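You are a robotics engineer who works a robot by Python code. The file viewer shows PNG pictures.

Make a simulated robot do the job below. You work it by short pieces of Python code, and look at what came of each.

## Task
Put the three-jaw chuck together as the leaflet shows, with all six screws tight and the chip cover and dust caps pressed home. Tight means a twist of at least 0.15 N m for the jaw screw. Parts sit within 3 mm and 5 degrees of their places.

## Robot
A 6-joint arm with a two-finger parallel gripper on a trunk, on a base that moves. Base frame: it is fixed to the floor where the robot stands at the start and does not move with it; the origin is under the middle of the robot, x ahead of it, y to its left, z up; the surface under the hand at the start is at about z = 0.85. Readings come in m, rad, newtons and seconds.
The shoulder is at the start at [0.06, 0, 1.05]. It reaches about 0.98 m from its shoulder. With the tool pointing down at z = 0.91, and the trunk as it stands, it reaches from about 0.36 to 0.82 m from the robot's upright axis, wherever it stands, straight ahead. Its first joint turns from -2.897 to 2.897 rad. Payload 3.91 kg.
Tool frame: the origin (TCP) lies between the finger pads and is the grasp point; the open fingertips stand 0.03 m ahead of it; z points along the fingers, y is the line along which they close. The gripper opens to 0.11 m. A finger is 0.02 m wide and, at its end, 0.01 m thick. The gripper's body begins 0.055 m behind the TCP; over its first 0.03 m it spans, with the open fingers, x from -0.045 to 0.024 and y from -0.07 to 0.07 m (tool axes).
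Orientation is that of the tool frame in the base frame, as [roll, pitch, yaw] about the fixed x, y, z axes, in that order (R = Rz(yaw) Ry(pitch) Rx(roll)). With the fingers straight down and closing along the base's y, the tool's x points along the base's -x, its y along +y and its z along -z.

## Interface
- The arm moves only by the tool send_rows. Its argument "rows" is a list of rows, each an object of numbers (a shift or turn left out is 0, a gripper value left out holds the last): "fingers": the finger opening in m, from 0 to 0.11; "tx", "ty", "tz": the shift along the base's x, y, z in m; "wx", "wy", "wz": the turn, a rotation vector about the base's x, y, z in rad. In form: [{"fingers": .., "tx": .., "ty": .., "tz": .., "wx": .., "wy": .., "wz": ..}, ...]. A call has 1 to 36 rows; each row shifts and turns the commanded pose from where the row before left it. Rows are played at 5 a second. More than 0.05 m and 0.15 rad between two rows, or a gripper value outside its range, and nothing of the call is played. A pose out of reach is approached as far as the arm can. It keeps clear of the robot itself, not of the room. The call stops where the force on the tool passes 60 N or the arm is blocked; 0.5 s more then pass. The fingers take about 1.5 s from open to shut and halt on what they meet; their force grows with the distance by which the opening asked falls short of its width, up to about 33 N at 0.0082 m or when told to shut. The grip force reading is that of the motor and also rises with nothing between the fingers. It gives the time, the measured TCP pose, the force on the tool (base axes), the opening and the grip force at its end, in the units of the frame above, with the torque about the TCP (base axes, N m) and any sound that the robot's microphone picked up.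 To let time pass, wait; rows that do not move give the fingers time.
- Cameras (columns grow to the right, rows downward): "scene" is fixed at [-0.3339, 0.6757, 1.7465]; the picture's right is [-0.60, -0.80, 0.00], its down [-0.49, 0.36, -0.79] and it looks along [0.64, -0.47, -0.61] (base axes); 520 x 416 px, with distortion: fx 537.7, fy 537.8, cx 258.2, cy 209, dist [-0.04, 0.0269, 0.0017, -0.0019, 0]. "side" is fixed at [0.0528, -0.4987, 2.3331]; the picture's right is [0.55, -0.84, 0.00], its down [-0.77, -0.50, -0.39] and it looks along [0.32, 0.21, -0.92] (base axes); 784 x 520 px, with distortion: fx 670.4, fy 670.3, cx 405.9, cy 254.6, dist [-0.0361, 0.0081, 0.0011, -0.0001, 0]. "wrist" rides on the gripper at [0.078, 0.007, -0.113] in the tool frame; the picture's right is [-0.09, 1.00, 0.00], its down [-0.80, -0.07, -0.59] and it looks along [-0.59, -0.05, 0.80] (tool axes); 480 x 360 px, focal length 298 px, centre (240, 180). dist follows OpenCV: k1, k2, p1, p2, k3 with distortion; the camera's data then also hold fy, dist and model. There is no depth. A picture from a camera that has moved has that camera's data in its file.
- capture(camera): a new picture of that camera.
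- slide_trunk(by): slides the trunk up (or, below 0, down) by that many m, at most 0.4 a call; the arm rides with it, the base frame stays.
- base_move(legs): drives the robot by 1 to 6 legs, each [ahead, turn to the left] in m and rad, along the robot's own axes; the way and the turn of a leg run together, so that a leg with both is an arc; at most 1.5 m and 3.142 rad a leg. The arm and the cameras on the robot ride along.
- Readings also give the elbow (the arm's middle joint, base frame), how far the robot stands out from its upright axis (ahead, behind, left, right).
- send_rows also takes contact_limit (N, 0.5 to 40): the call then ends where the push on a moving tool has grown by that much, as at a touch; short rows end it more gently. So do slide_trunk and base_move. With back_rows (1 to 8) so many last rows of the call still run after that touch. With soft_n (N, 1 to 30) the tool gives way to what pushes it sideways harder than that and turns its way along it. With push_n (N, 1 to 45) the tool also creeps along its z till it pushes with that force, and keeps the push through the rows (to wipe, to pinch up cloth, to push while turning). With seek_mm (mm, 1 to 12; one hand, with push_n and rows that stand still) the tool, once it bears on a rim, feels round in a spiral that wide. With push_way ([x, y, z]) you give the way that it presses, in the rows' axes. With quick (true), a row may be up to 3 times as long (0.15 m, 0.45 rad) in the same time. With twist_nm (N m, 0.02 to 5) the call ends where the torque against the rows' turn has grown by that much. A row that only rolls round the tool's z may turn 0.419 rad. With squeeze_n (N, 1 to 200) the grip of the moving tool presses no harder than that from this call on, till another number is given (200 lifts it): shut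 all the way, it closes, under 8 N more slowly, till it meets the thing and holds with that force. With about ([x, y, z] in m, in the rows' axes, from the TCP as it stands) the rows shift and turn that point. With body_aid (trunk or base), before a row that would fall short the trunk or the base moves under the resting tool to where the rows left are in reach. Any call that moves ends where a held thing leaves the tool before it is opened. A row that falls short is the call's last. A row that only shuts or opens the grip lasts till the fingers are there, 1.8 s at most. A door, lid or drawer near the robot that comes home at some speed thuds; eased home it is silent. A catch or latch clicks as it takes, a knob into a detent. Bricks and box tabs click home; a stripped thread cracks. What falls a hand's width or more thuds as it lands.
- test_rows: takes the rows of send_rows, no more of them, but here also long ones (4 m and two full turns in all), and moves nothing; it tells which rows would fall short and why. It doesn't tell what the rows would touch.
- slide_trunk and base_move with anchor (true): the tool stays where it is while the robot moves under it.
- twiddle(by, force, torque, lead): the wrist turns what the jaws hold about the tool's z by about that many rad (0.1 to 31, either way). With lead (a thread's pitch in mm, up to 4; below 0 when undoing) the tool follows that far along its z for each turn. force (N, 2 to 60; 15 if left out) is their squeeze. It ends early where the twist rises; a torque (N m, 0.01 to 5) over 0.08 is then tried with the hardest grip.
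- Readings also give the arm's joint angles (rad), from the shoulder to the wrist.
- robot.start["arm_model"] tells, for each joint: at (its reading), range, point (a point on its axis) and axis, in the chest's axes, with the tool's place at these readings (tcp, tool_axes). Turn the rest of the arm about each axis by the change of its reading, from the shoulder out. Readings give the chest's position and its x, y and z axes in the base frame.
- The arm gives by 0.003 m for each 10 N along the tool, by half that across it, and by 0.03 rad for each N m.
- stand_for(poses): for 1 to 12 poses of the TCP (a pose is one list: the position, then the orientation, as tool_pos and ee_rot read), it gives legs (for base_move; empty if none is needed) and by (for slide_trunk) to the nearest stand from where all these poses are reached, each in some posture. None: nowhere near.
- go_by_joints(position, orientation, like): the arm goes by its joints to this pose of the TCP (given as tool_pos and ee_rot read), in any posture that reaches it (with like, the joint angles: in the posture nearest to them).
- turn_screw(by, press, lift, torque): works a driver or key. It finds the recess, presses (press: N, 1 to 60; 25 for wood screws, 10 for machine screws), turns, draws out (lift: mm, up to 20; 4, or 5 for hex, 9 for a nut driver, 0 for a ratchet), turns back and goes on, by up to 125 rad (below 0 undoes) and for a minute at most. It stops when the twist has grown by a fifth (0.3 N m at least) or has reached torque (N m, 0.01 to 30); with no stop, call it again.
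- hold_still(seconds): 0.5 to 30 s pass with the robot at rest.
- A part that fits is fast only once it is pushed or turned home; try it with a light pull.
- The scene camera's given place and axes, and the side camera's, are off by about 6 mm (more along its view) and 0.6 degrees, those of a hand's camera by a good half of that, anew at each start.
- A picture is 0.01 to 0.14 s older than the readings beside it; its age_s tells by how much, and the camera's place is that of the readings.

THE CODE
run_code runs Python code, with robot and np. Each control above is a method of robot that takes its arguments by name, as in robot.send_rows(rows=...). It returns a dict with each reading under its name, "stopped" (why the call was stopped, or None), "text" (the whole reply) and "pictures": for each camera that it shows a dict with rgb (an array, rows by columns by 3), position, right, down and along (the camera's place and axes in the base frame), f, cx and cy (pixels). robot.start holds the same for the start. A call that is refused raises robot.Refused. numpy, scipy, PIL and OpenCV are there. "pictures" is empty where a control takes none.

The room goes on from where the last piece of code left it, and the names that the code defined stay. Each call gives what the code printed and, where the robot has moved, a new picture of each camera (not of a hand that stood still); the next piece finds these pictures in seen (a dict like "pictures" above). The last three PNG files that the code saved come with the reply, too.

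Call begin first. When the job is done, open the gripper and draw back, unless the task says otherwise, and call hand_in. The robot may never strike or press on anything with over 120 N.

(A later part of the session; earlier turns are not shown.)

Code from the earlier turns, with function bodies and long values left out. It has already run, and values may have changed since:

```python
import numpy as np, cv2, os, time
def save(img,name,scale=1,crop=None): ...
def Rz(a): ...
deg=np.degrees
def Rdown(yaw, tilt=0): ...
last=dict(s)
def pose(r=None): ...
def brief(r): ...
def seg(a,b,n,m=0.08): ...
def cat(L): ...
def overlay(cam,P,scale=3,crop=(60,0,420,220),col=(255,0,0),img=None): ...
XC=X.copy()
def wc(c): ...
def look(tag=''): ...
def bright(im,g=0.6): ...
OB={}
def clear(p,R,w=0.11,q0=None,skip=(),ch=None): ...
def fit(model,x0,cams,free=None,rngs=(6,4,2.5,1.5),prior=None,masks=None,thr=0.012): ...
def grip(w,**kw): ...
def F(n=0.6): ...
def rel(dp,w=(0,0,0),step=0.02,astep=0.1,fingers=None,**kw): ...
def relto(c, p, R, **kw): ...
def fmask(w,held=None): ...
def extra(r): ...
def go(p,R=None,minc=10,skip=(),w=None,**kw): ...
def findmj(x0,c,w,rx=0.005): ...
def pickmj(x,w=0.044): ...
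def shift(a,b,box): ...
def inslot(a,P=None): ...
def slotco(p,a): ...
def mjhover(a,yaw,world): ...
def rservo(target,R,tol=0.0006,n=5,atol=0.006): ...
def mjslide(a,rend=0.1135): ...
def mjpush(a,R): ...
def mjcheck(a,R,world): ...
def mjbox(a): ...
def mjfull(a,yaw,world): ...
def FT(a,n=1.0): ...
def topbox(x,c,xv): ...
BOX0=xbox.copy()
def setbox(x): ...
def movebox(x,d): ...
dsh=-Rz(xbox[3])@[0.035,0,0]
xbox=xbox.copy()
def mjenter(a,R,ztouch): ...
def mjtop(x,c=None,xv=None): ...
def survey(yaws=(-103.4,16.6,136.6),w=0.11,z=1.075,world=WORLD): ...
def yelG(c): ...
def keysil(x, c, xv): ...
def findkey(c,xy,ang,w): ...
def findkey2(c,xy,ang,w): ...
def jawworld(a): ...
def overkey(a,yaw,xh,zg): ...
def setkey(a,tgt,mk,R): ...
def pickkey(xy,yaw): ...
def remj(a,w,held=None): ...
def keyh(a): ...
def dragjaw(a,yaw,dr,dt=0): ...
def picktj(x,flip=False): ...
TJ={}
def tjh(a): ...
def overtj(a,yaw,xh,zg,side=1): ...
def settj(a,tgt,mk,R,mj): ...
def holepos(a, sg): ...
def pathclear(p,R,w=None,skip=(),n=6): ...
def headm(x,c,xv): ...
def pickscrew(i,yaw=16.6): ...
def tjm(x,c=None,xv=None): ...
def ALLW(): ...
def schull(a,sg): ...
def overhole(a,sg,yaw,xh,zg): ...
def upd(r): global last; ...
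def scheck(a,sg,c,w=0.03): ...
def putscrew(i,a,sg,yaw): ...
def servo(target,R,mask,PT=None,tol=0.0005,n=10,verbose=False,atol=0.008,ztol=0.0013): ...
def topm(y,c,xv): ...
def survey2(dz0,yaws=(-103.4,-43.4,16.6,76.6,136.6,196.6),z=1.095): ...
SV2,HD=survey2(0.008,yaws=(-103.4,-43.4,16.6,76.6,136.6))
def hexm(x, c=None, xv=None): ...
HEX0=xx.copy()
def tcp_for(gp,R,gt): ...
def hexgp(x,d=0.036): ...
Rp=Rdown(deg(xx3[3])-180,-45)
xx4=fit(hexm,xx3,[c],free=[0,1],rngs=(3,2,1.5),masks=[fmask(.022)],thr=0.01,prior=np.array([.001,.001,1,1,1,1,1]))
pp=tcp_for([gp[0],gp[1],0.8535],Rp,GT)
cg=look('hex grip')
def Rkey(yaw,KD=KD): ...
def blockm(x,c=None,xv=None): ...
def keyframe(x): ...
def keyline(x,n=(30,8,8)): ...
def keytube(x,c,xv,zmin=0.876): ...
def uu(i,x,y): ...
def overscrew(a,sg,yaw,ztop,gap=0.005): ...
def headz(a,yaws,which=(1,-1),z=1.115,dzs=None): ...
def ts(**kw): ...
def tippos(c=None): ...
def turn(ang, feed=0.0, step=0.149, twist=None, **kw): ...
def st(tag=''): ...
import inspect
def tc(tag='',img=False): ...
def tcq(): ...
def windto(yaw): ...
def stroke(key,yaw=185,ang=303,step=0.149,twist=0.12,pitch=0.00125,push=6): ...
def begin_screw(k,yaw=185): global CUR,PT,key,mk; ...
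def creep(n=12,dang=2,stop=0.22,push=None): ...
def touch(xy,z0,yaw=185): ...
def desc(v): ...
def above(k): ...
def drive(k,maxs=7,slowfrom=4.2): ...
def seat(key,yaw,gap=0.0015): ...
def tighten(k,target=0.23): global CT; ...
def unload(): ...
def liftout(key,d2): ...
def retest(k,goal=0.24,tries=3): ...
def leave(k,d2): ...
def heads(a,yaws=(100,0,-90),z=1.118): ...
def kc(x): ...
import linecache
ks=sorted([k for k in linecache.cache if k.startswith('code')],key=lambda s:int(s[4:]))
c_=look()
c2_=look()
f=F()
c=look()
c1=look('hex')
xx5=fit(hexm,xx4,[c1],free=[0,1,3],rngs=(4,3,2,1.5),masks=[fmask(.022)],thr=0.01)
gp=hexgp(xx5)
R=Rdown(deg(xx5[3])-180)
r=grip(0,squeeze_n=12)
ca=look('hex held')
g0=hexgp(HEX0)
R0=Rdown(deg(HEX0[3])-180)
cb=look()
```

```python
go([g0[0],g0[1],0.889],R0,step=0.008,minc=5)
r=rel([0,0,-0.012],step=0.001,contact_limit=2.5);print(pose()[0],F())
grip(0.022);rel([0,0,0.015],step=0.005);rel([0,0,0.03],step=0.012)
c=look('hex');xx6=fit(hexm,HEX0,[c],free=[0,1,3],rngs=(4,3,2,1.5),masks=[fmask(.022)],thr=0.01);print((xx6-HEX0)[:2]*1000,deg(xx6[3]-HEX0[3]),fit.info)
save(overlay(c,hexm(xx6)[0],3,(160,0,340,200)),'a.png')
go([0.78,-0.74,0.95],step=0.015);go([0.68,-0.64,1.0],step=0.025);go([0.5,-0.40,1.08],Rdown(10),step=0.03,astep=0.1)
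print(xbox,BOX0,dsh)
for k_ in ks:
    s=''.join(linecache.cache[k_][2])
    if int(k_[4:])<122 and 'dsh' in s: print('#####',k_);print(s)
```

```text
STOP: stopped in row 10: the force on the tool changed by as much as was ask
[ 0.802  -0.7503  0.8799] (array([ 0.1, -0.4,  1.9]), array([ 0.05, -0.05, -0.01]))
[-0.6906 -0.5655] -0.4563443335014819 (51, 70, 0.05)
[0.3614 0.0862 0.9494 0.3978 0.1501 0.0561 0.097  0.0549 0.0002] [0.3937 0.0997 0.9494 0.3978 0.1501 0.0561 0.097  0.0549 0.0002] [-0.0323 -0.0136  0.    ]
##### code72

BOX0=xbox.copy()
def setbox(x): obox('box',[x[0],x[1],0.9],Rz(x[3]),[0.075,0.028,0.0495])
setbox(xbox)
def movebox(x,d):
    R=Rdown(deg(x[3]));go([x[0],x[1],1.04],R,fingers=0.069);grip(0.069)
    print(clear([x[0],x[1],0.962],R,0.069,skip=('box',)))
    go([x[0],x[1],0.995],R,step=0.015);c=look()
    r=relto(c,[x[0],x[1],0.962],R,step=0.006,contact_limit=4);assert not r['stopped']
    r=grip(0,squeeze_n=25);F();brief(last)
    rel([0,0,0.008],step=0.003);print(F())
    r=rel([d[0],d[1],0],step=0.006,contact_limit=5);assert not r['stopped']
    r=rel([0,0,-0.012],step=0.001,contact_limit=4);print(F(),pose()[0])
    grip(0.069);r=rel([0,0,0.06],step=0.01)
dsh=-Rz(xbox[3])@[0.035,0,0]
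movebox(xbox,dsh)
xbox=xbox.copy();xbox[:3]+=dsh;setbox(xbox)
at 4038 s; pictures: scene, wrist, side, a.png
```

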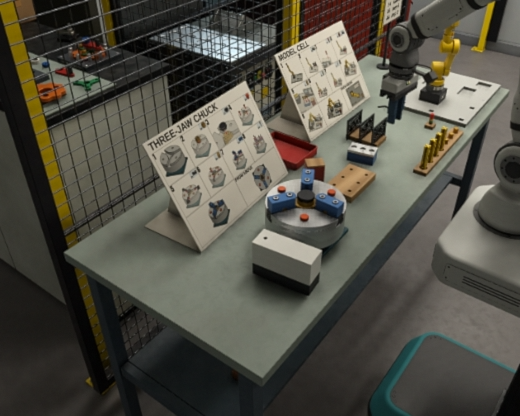

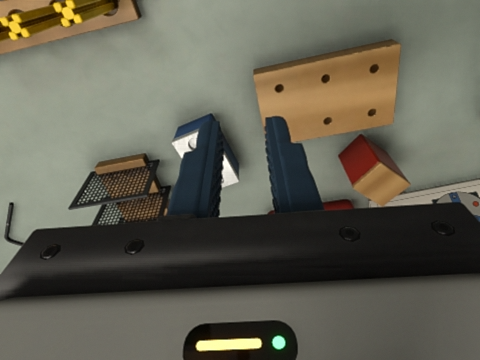

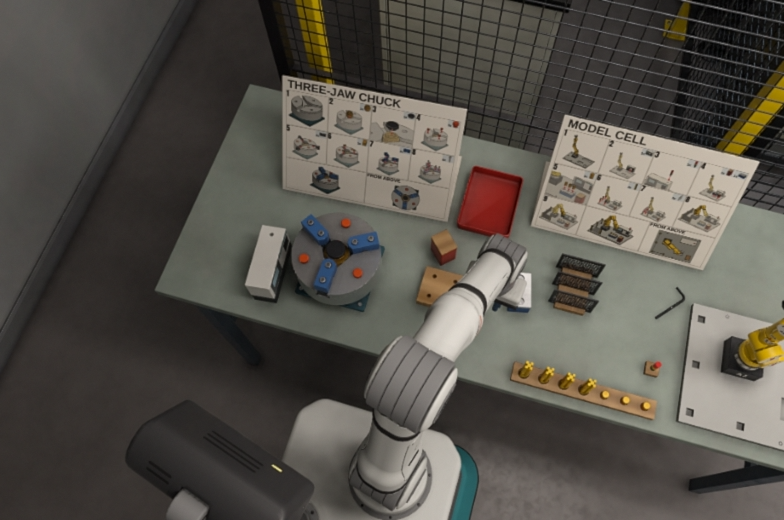

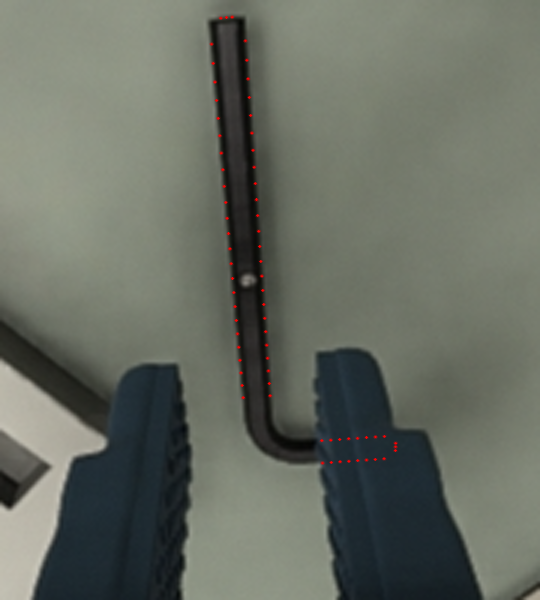

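```python
R=Rdown(deg(xbox[3]))
print(clear([xbox[0],xbox[1],0.962],R,0.069,skip=('box',)),clear([BOX0[0],BOX0[1],0.962],R,0.069,skip=('box',)))
go([0.42,-0.2,1.09],R,step=0.03);go([xbox[0],xbox[1],1.09],R,step=0.03,fingers=0.11);grip(0.11);go([xbox[0],xbox[1],1.05],R);c=look('box')
def rectm(x,c=None,xv=None):
    a,b=x[4]/2,x[5]/2;P,T=cat([seg([-a,s*b,0],[a,s*b,0],24,.05) for s in (1,-1)]+[seg([s*a,-b,0],[s*a,b,0],10,.1) for s in (1,-1)]);M=Rz(x[3]);return P@M.T+x[:3],T@M.T
xb_=fit(rectm,xbox[:6].copy(),[c],free=[0,1,3],rngs=(4,3,2,1.5),masks=[fmask(.11)],thr=0.01);print((xb_-xbox[:6])[:2]*1000,deg(xb_[3]-xbox[3]),fit.info)
save(overlay(c,rectm(xb_)[0],3,(100,0,380,220)),'a.png')
```

```text
([(6, 'chuck', 'finger'), (27, 'cap120', 'finger'), (36, 'tj60', 'hand')], array([-0.84,  0.63,  0.  ,  1.74, -0.  ,  0.77,  0.73]), 0.0, 0.82) ([(4, 'chuck', 'finger'), (24, 'tj60', 'hand'), (32, 'cap120', 'finger')], array([-0.8 ,  0.69,  0.  ,  1.64, -0.  ,  0.81,  0.69]), 0.0, 0.92)
[ 1.1239 -2.3493] -0.31062928427165737 (53, 68, 0.12)
at 4045 s; pictures: scene, wrist, side, a.png
```

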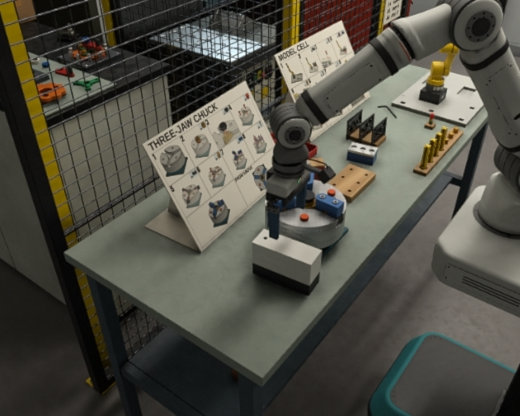

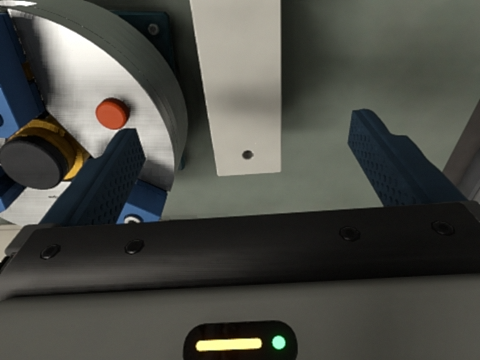

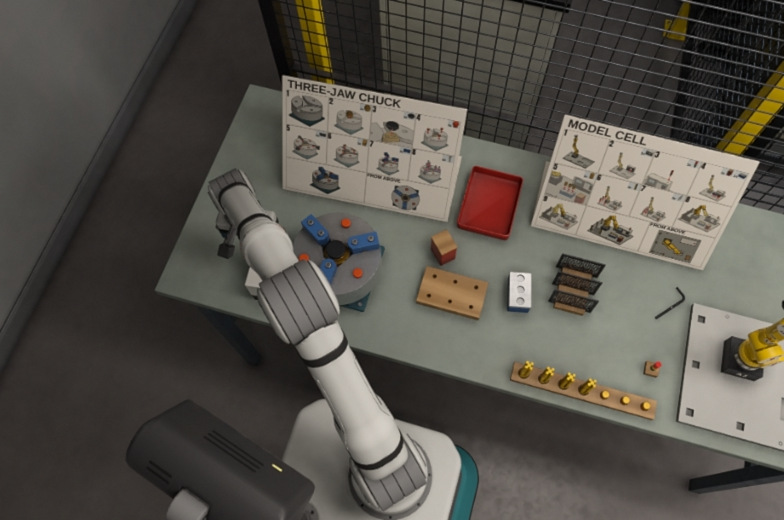

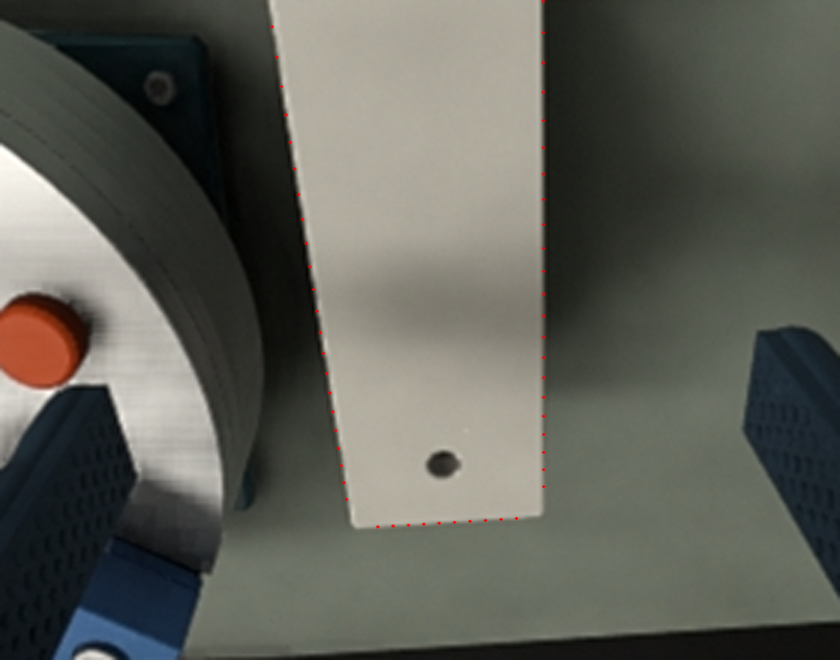

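```python
xb2=xbox.copy();xb2[:2]=0.6*xb_[:2]+0.4*xbox[:2];xb2[3]=xb_[3];setbox(xb2)
movebox(xb2,BOX0[:3]-xb2[:3])
xbox=BOX0.copy();setbox(xbox)
go([xbox[0],xbox[1],1.05],R,fingers=0.11,step=0.015);grip(0.11);c=look('box')
xb_=fit(rectm,xbox[:6].copy(),[c],free=[0,1,3],rngs=(4,3,2,1.5),masks=[fmask(.11)],thr=0.01);print((xb_-xbox[:6])[:2]*1000,deg(xb_[3]-xbox[3]),fit.info)
save(overlay(c,rectm(xb_)[0],3,(100,0,380,220)),'a.png')
```

```text
([(5, 'chuck', 'finger'), (25, 'cap120', 'finger'), (35, 'tj60', 'hand')], array([-0.83,  0.63,  0.  ,  1.75, -0.  ,  0.76,  0.73]), 0.0, 0.82)
Traceback (most recent call last):
  File "code170", line 2, in <module>
    movebox(xb2,BOX0[:3]-xb2[:3])
    ~~~~~~~^^^^^^^^^^^^^^^^^^^^^^
  File "code72", line 8, in movebox
    go([x[0],x[1],0.995],R,step=0.015);c=look()
    ~~^^^^^^^^^^^^^^^^^^^^^^^^^^^^^^^^
  File "code45", line 6, in go
    if (worst[0]<minc and worst[0]<now) or e>0.002 or l<0.015: raise Halt(f'not clear {worst} {e} {l} to {p}')
                                                               ^^^^^^^^^^^^^^^^^^^^^^^^^^^^^^^^^^^^^^^^^^^^^^^
Halt: not clear (9, 'chuck', 'finger') 0 0.6799999999999999 to [np.float64(0.36211839266810925), np.float64(0.08476314749834125), 0.995]
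at 4047 s; pictures: scene, wrist, side
```

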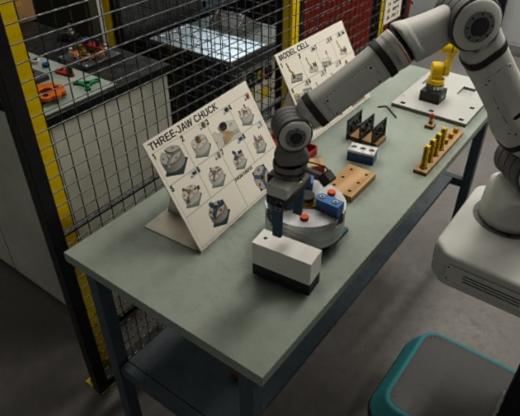

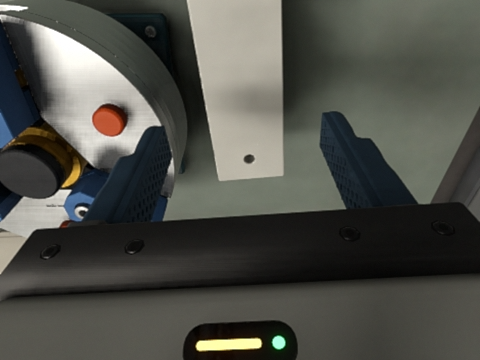

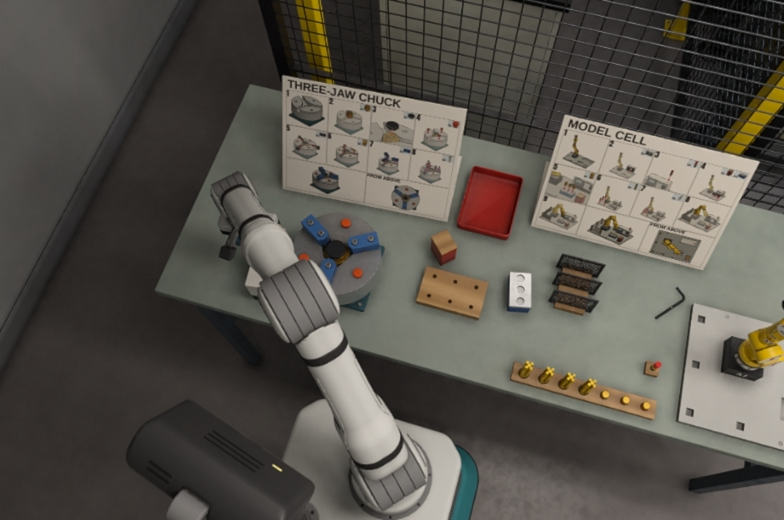

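```python
exec(inspect.getsource(movebox).replace("0.995],R,step=0.015)","0.995],R,step=0.012,minc=6)"))
movebox(xb2,BOX0[:3]-xb2[:3])
xbox=BOX0.copy();setbox(xbox)
go([xbox[0],xbox[1],1.05],R,step=0.015);grip(0.11);c=look('box')
xb_=fit(rectm,xbox[:6].copy(),[c],free=[0,1,3],rngs=(4,3,2,1.5),masks=[fmask(.11)],thr=0.01);print((xb_-xbox[:6])[:2]*1000,deg(xb_[3]-xbox[3]),fit.info)
save(overlay(c,rectm(xb_)[0],3,(100,0,380,220)),'a.png')
```

```text
([(5, 'chuck', 'finger'), (25, 'cap120', 'finger'), (35, 'tj60', 'hand')], array([-0.83,  0.63,  0.  ,  1.75, -0.  ,  0.76,  0.73]), 0.0, 0.82)
t 4053.9 p [0.3609 0.0831 0.9624] rot [ 3.14   0.    -2.746] F [-0.2, -0.6, -0.1] T [0.05, -0.27, -0.09] w 0.0561 g 23.6 stop: None
(array([ 0. , -0.3, -4.3]), array([ 0.01,  0.01, -0.03]))
  STOP: stopped in row 11: the force on the tool changed by as much as was ask
(array([ 0. , -0.7, -4.5]), array([ 0.  ,  0.  , -0.02])) [0.3947 0.0993 0.9631]
[2.1353 0.1159] -0.38814615139873004 (53, 68, 0.2)
at 4066 s; pictures: scene, wrist, side, a.png
```

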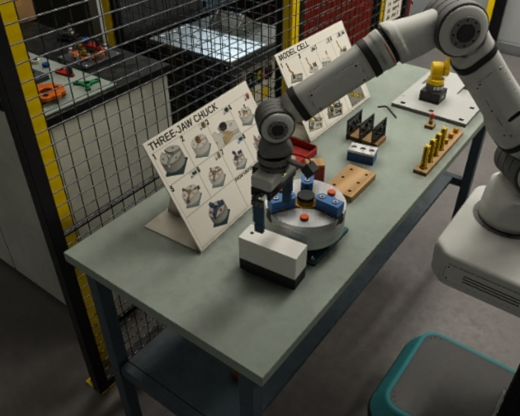

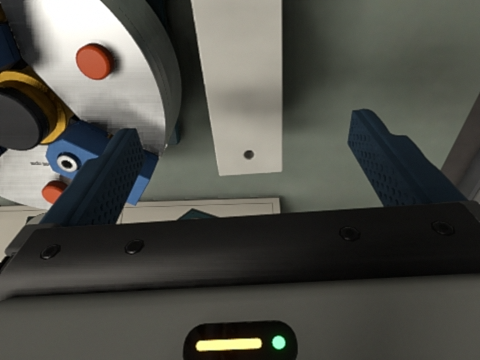

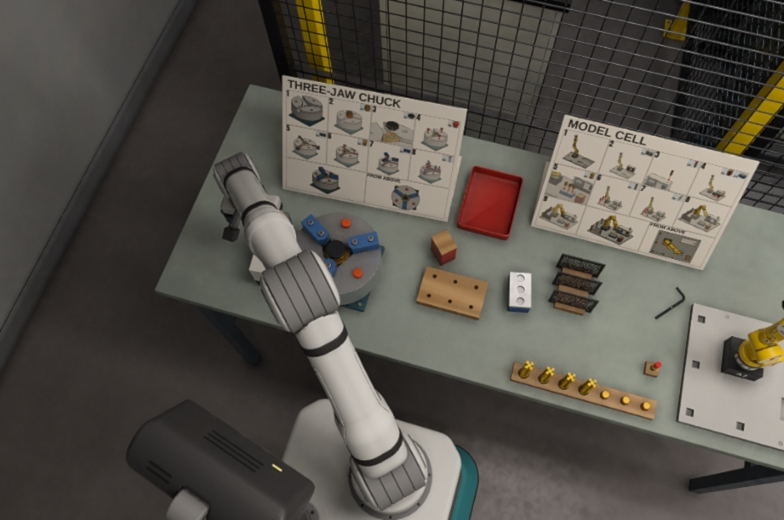

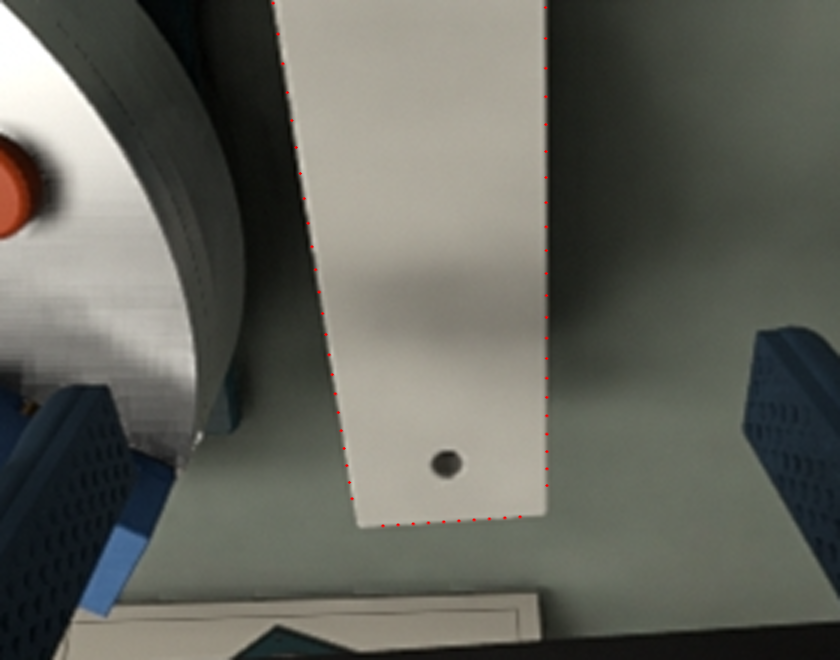

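```python
for a in TJ:
    m=(HD[a,1]+HD[a,-1])/2;h=(holepos(a,1)+holepos(a,-1))/2;TJ[a][:2]+=(m-h)[:2]
LS_,HDf=survey2(0.003)
save(np.vstack([np.hstack([bright(np.ascontiguousarray(x['rgb'][0:215,80:400]),0.8) for x in LS_[i:i+3]]) for i in (0,3)]),'b.png',1.6)
```

```text
60 [62.8  0.3 32.9] -1.43 (300, 684, 0.29)
180 [63.   0.6 32.9] -1.02 (316, 684, 0.22)
300 [63.  -0.5 33.2] -1.22 (287, 684, 0.23)
   screw 60 1 [ 0.1 -0.3  2.7] z 0.9961 (172, 240, 0.35)
   screw 60 -1 [ 0.  -0.5  2.6] z 0.996 (209, 240, 0.29)
   screw 180 1 [ 0.4 -0.1  2.7] z 0.9961 (188, 240, 0.27)
   screw 180 -1 [ 0.1 -0.2  2.9] z 0.9963 (225, 240, 0.29)
   screw 300 1 [0.5 0.4 2.5] z 0.9962 (197, 240, 0.22)
   screw 300 -1 [0.3 0.2 2.5] z 0.9962 (229, 240, 0.26)
at 4084 s; pictures: scene, wrist, side, a.png, b.png
```

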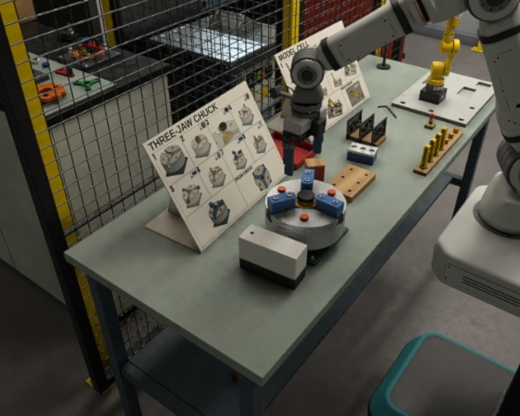

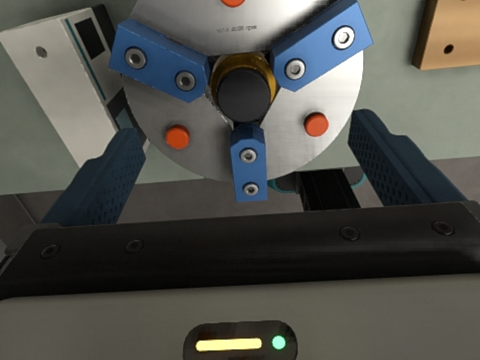

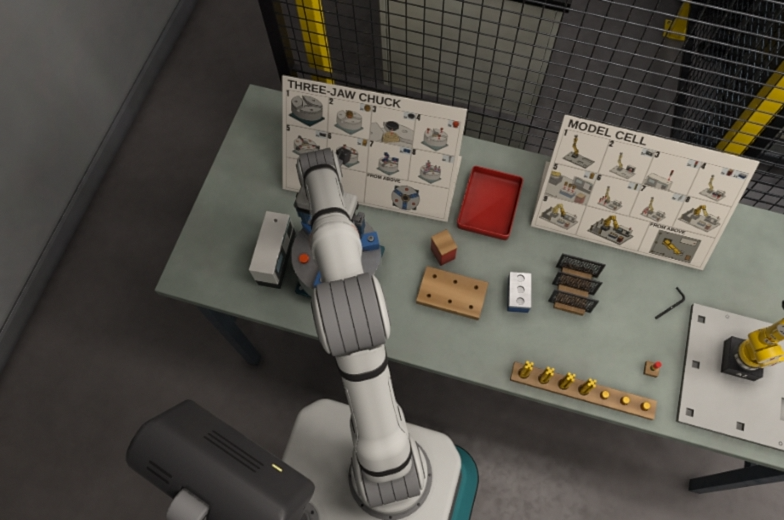

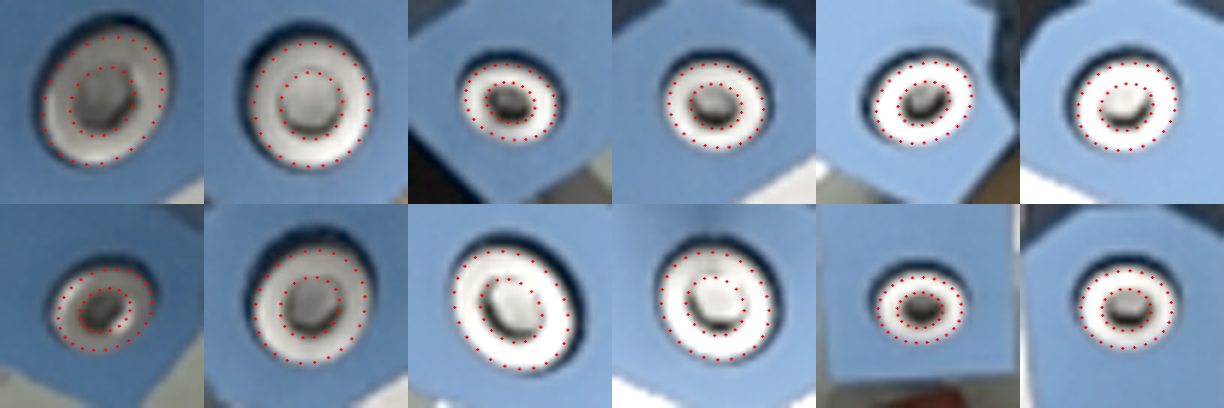

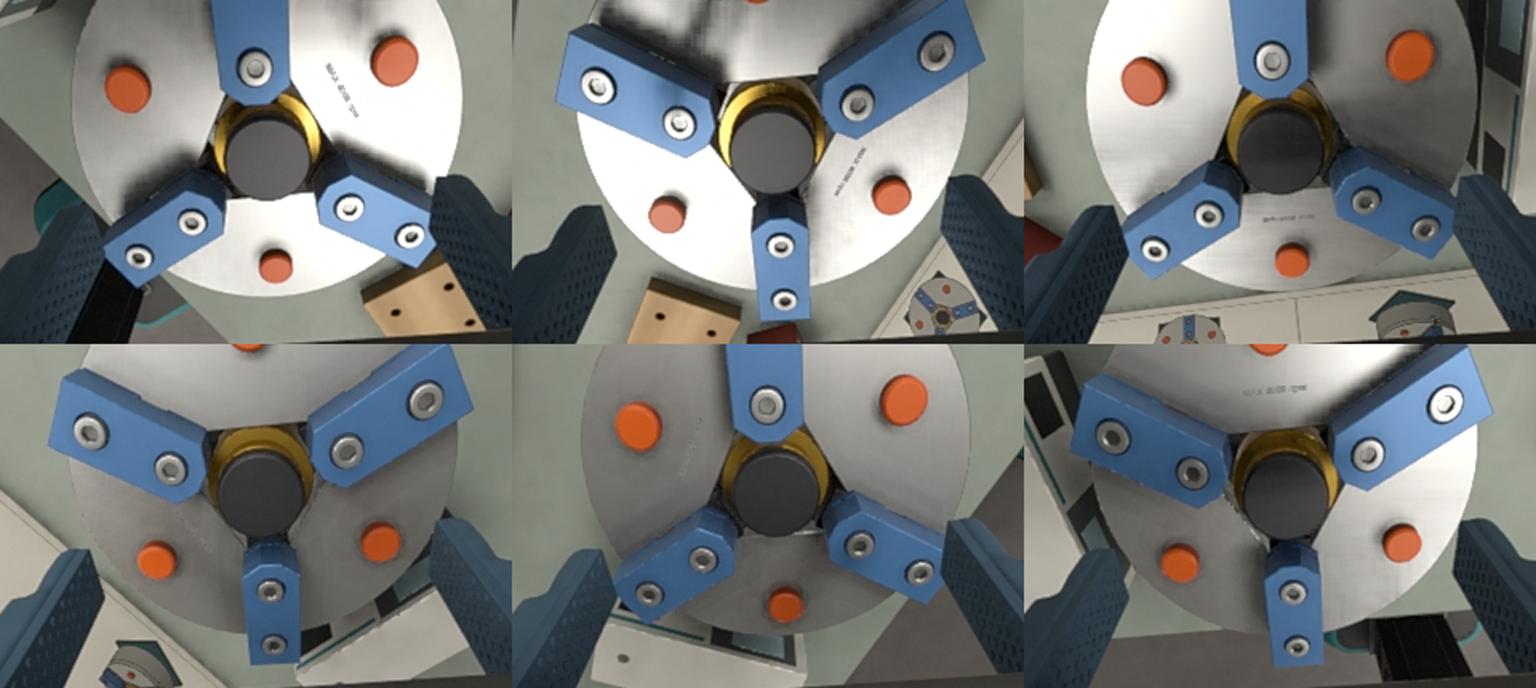

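```python
go([XC[0],XC[1],1.17],Rdown(100),step=0.03,astep=0.13);go([0.46,-0.31,1.25],Rdown(16.6),step=0.03,astep=0.13);grip(0.11);F(1.0);brief(last);print(extra(last))
now_=robot.capture(camera='side')['pictures']['side']['rgb'];st0=robot.start['pictures']['side']['rgb']
save(np.vstack([st0[40:470,140:784],now_[40:470,140:784]]),'a.png',1.7)
```

```text
t 4091.6 p [ 0.4582 -0.3119  1.2487] rot [ 3.135  0.001 -2.844] F [0.6, -0.4, -0.2] T [0.0, 0.02, 0.0] w 0.1097 g 0.0 stop: None
['mean force: [-0.02, -0.11, 0.43]', 'stops so far: 1, the hardest at 74 N']
at 4092 s; pictures: scene, wrist, side, a.png
```

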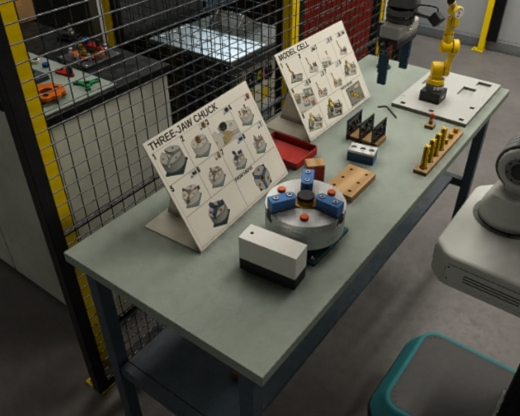

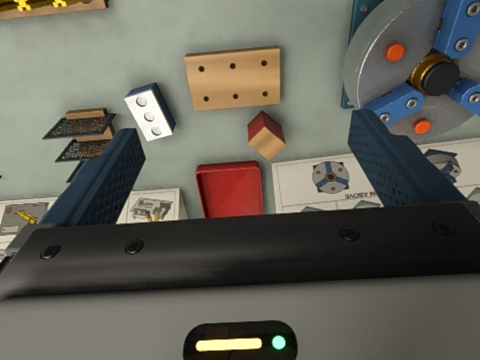

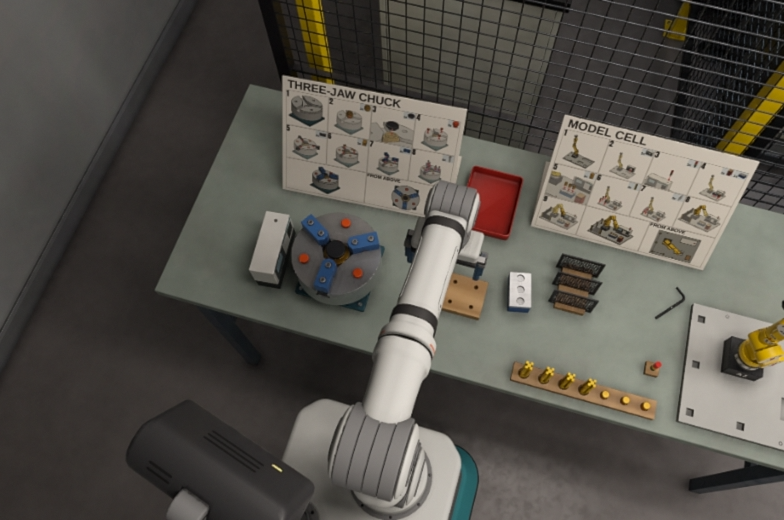

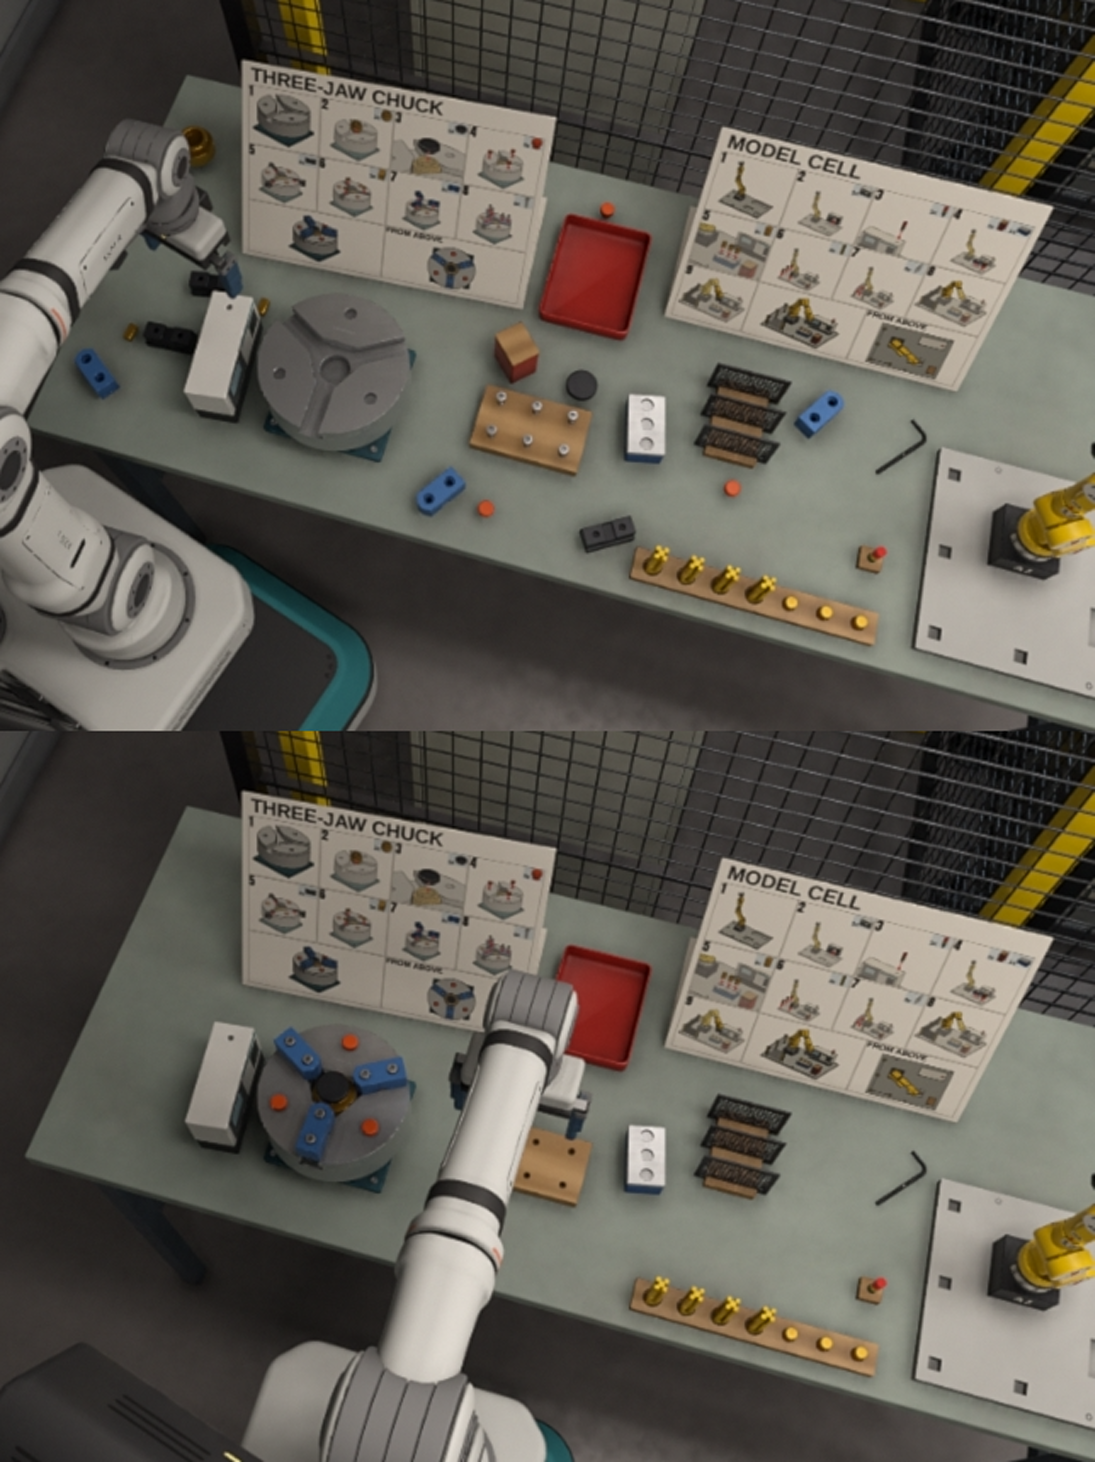

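Request:
hand_in()

```text
Handed in.
```

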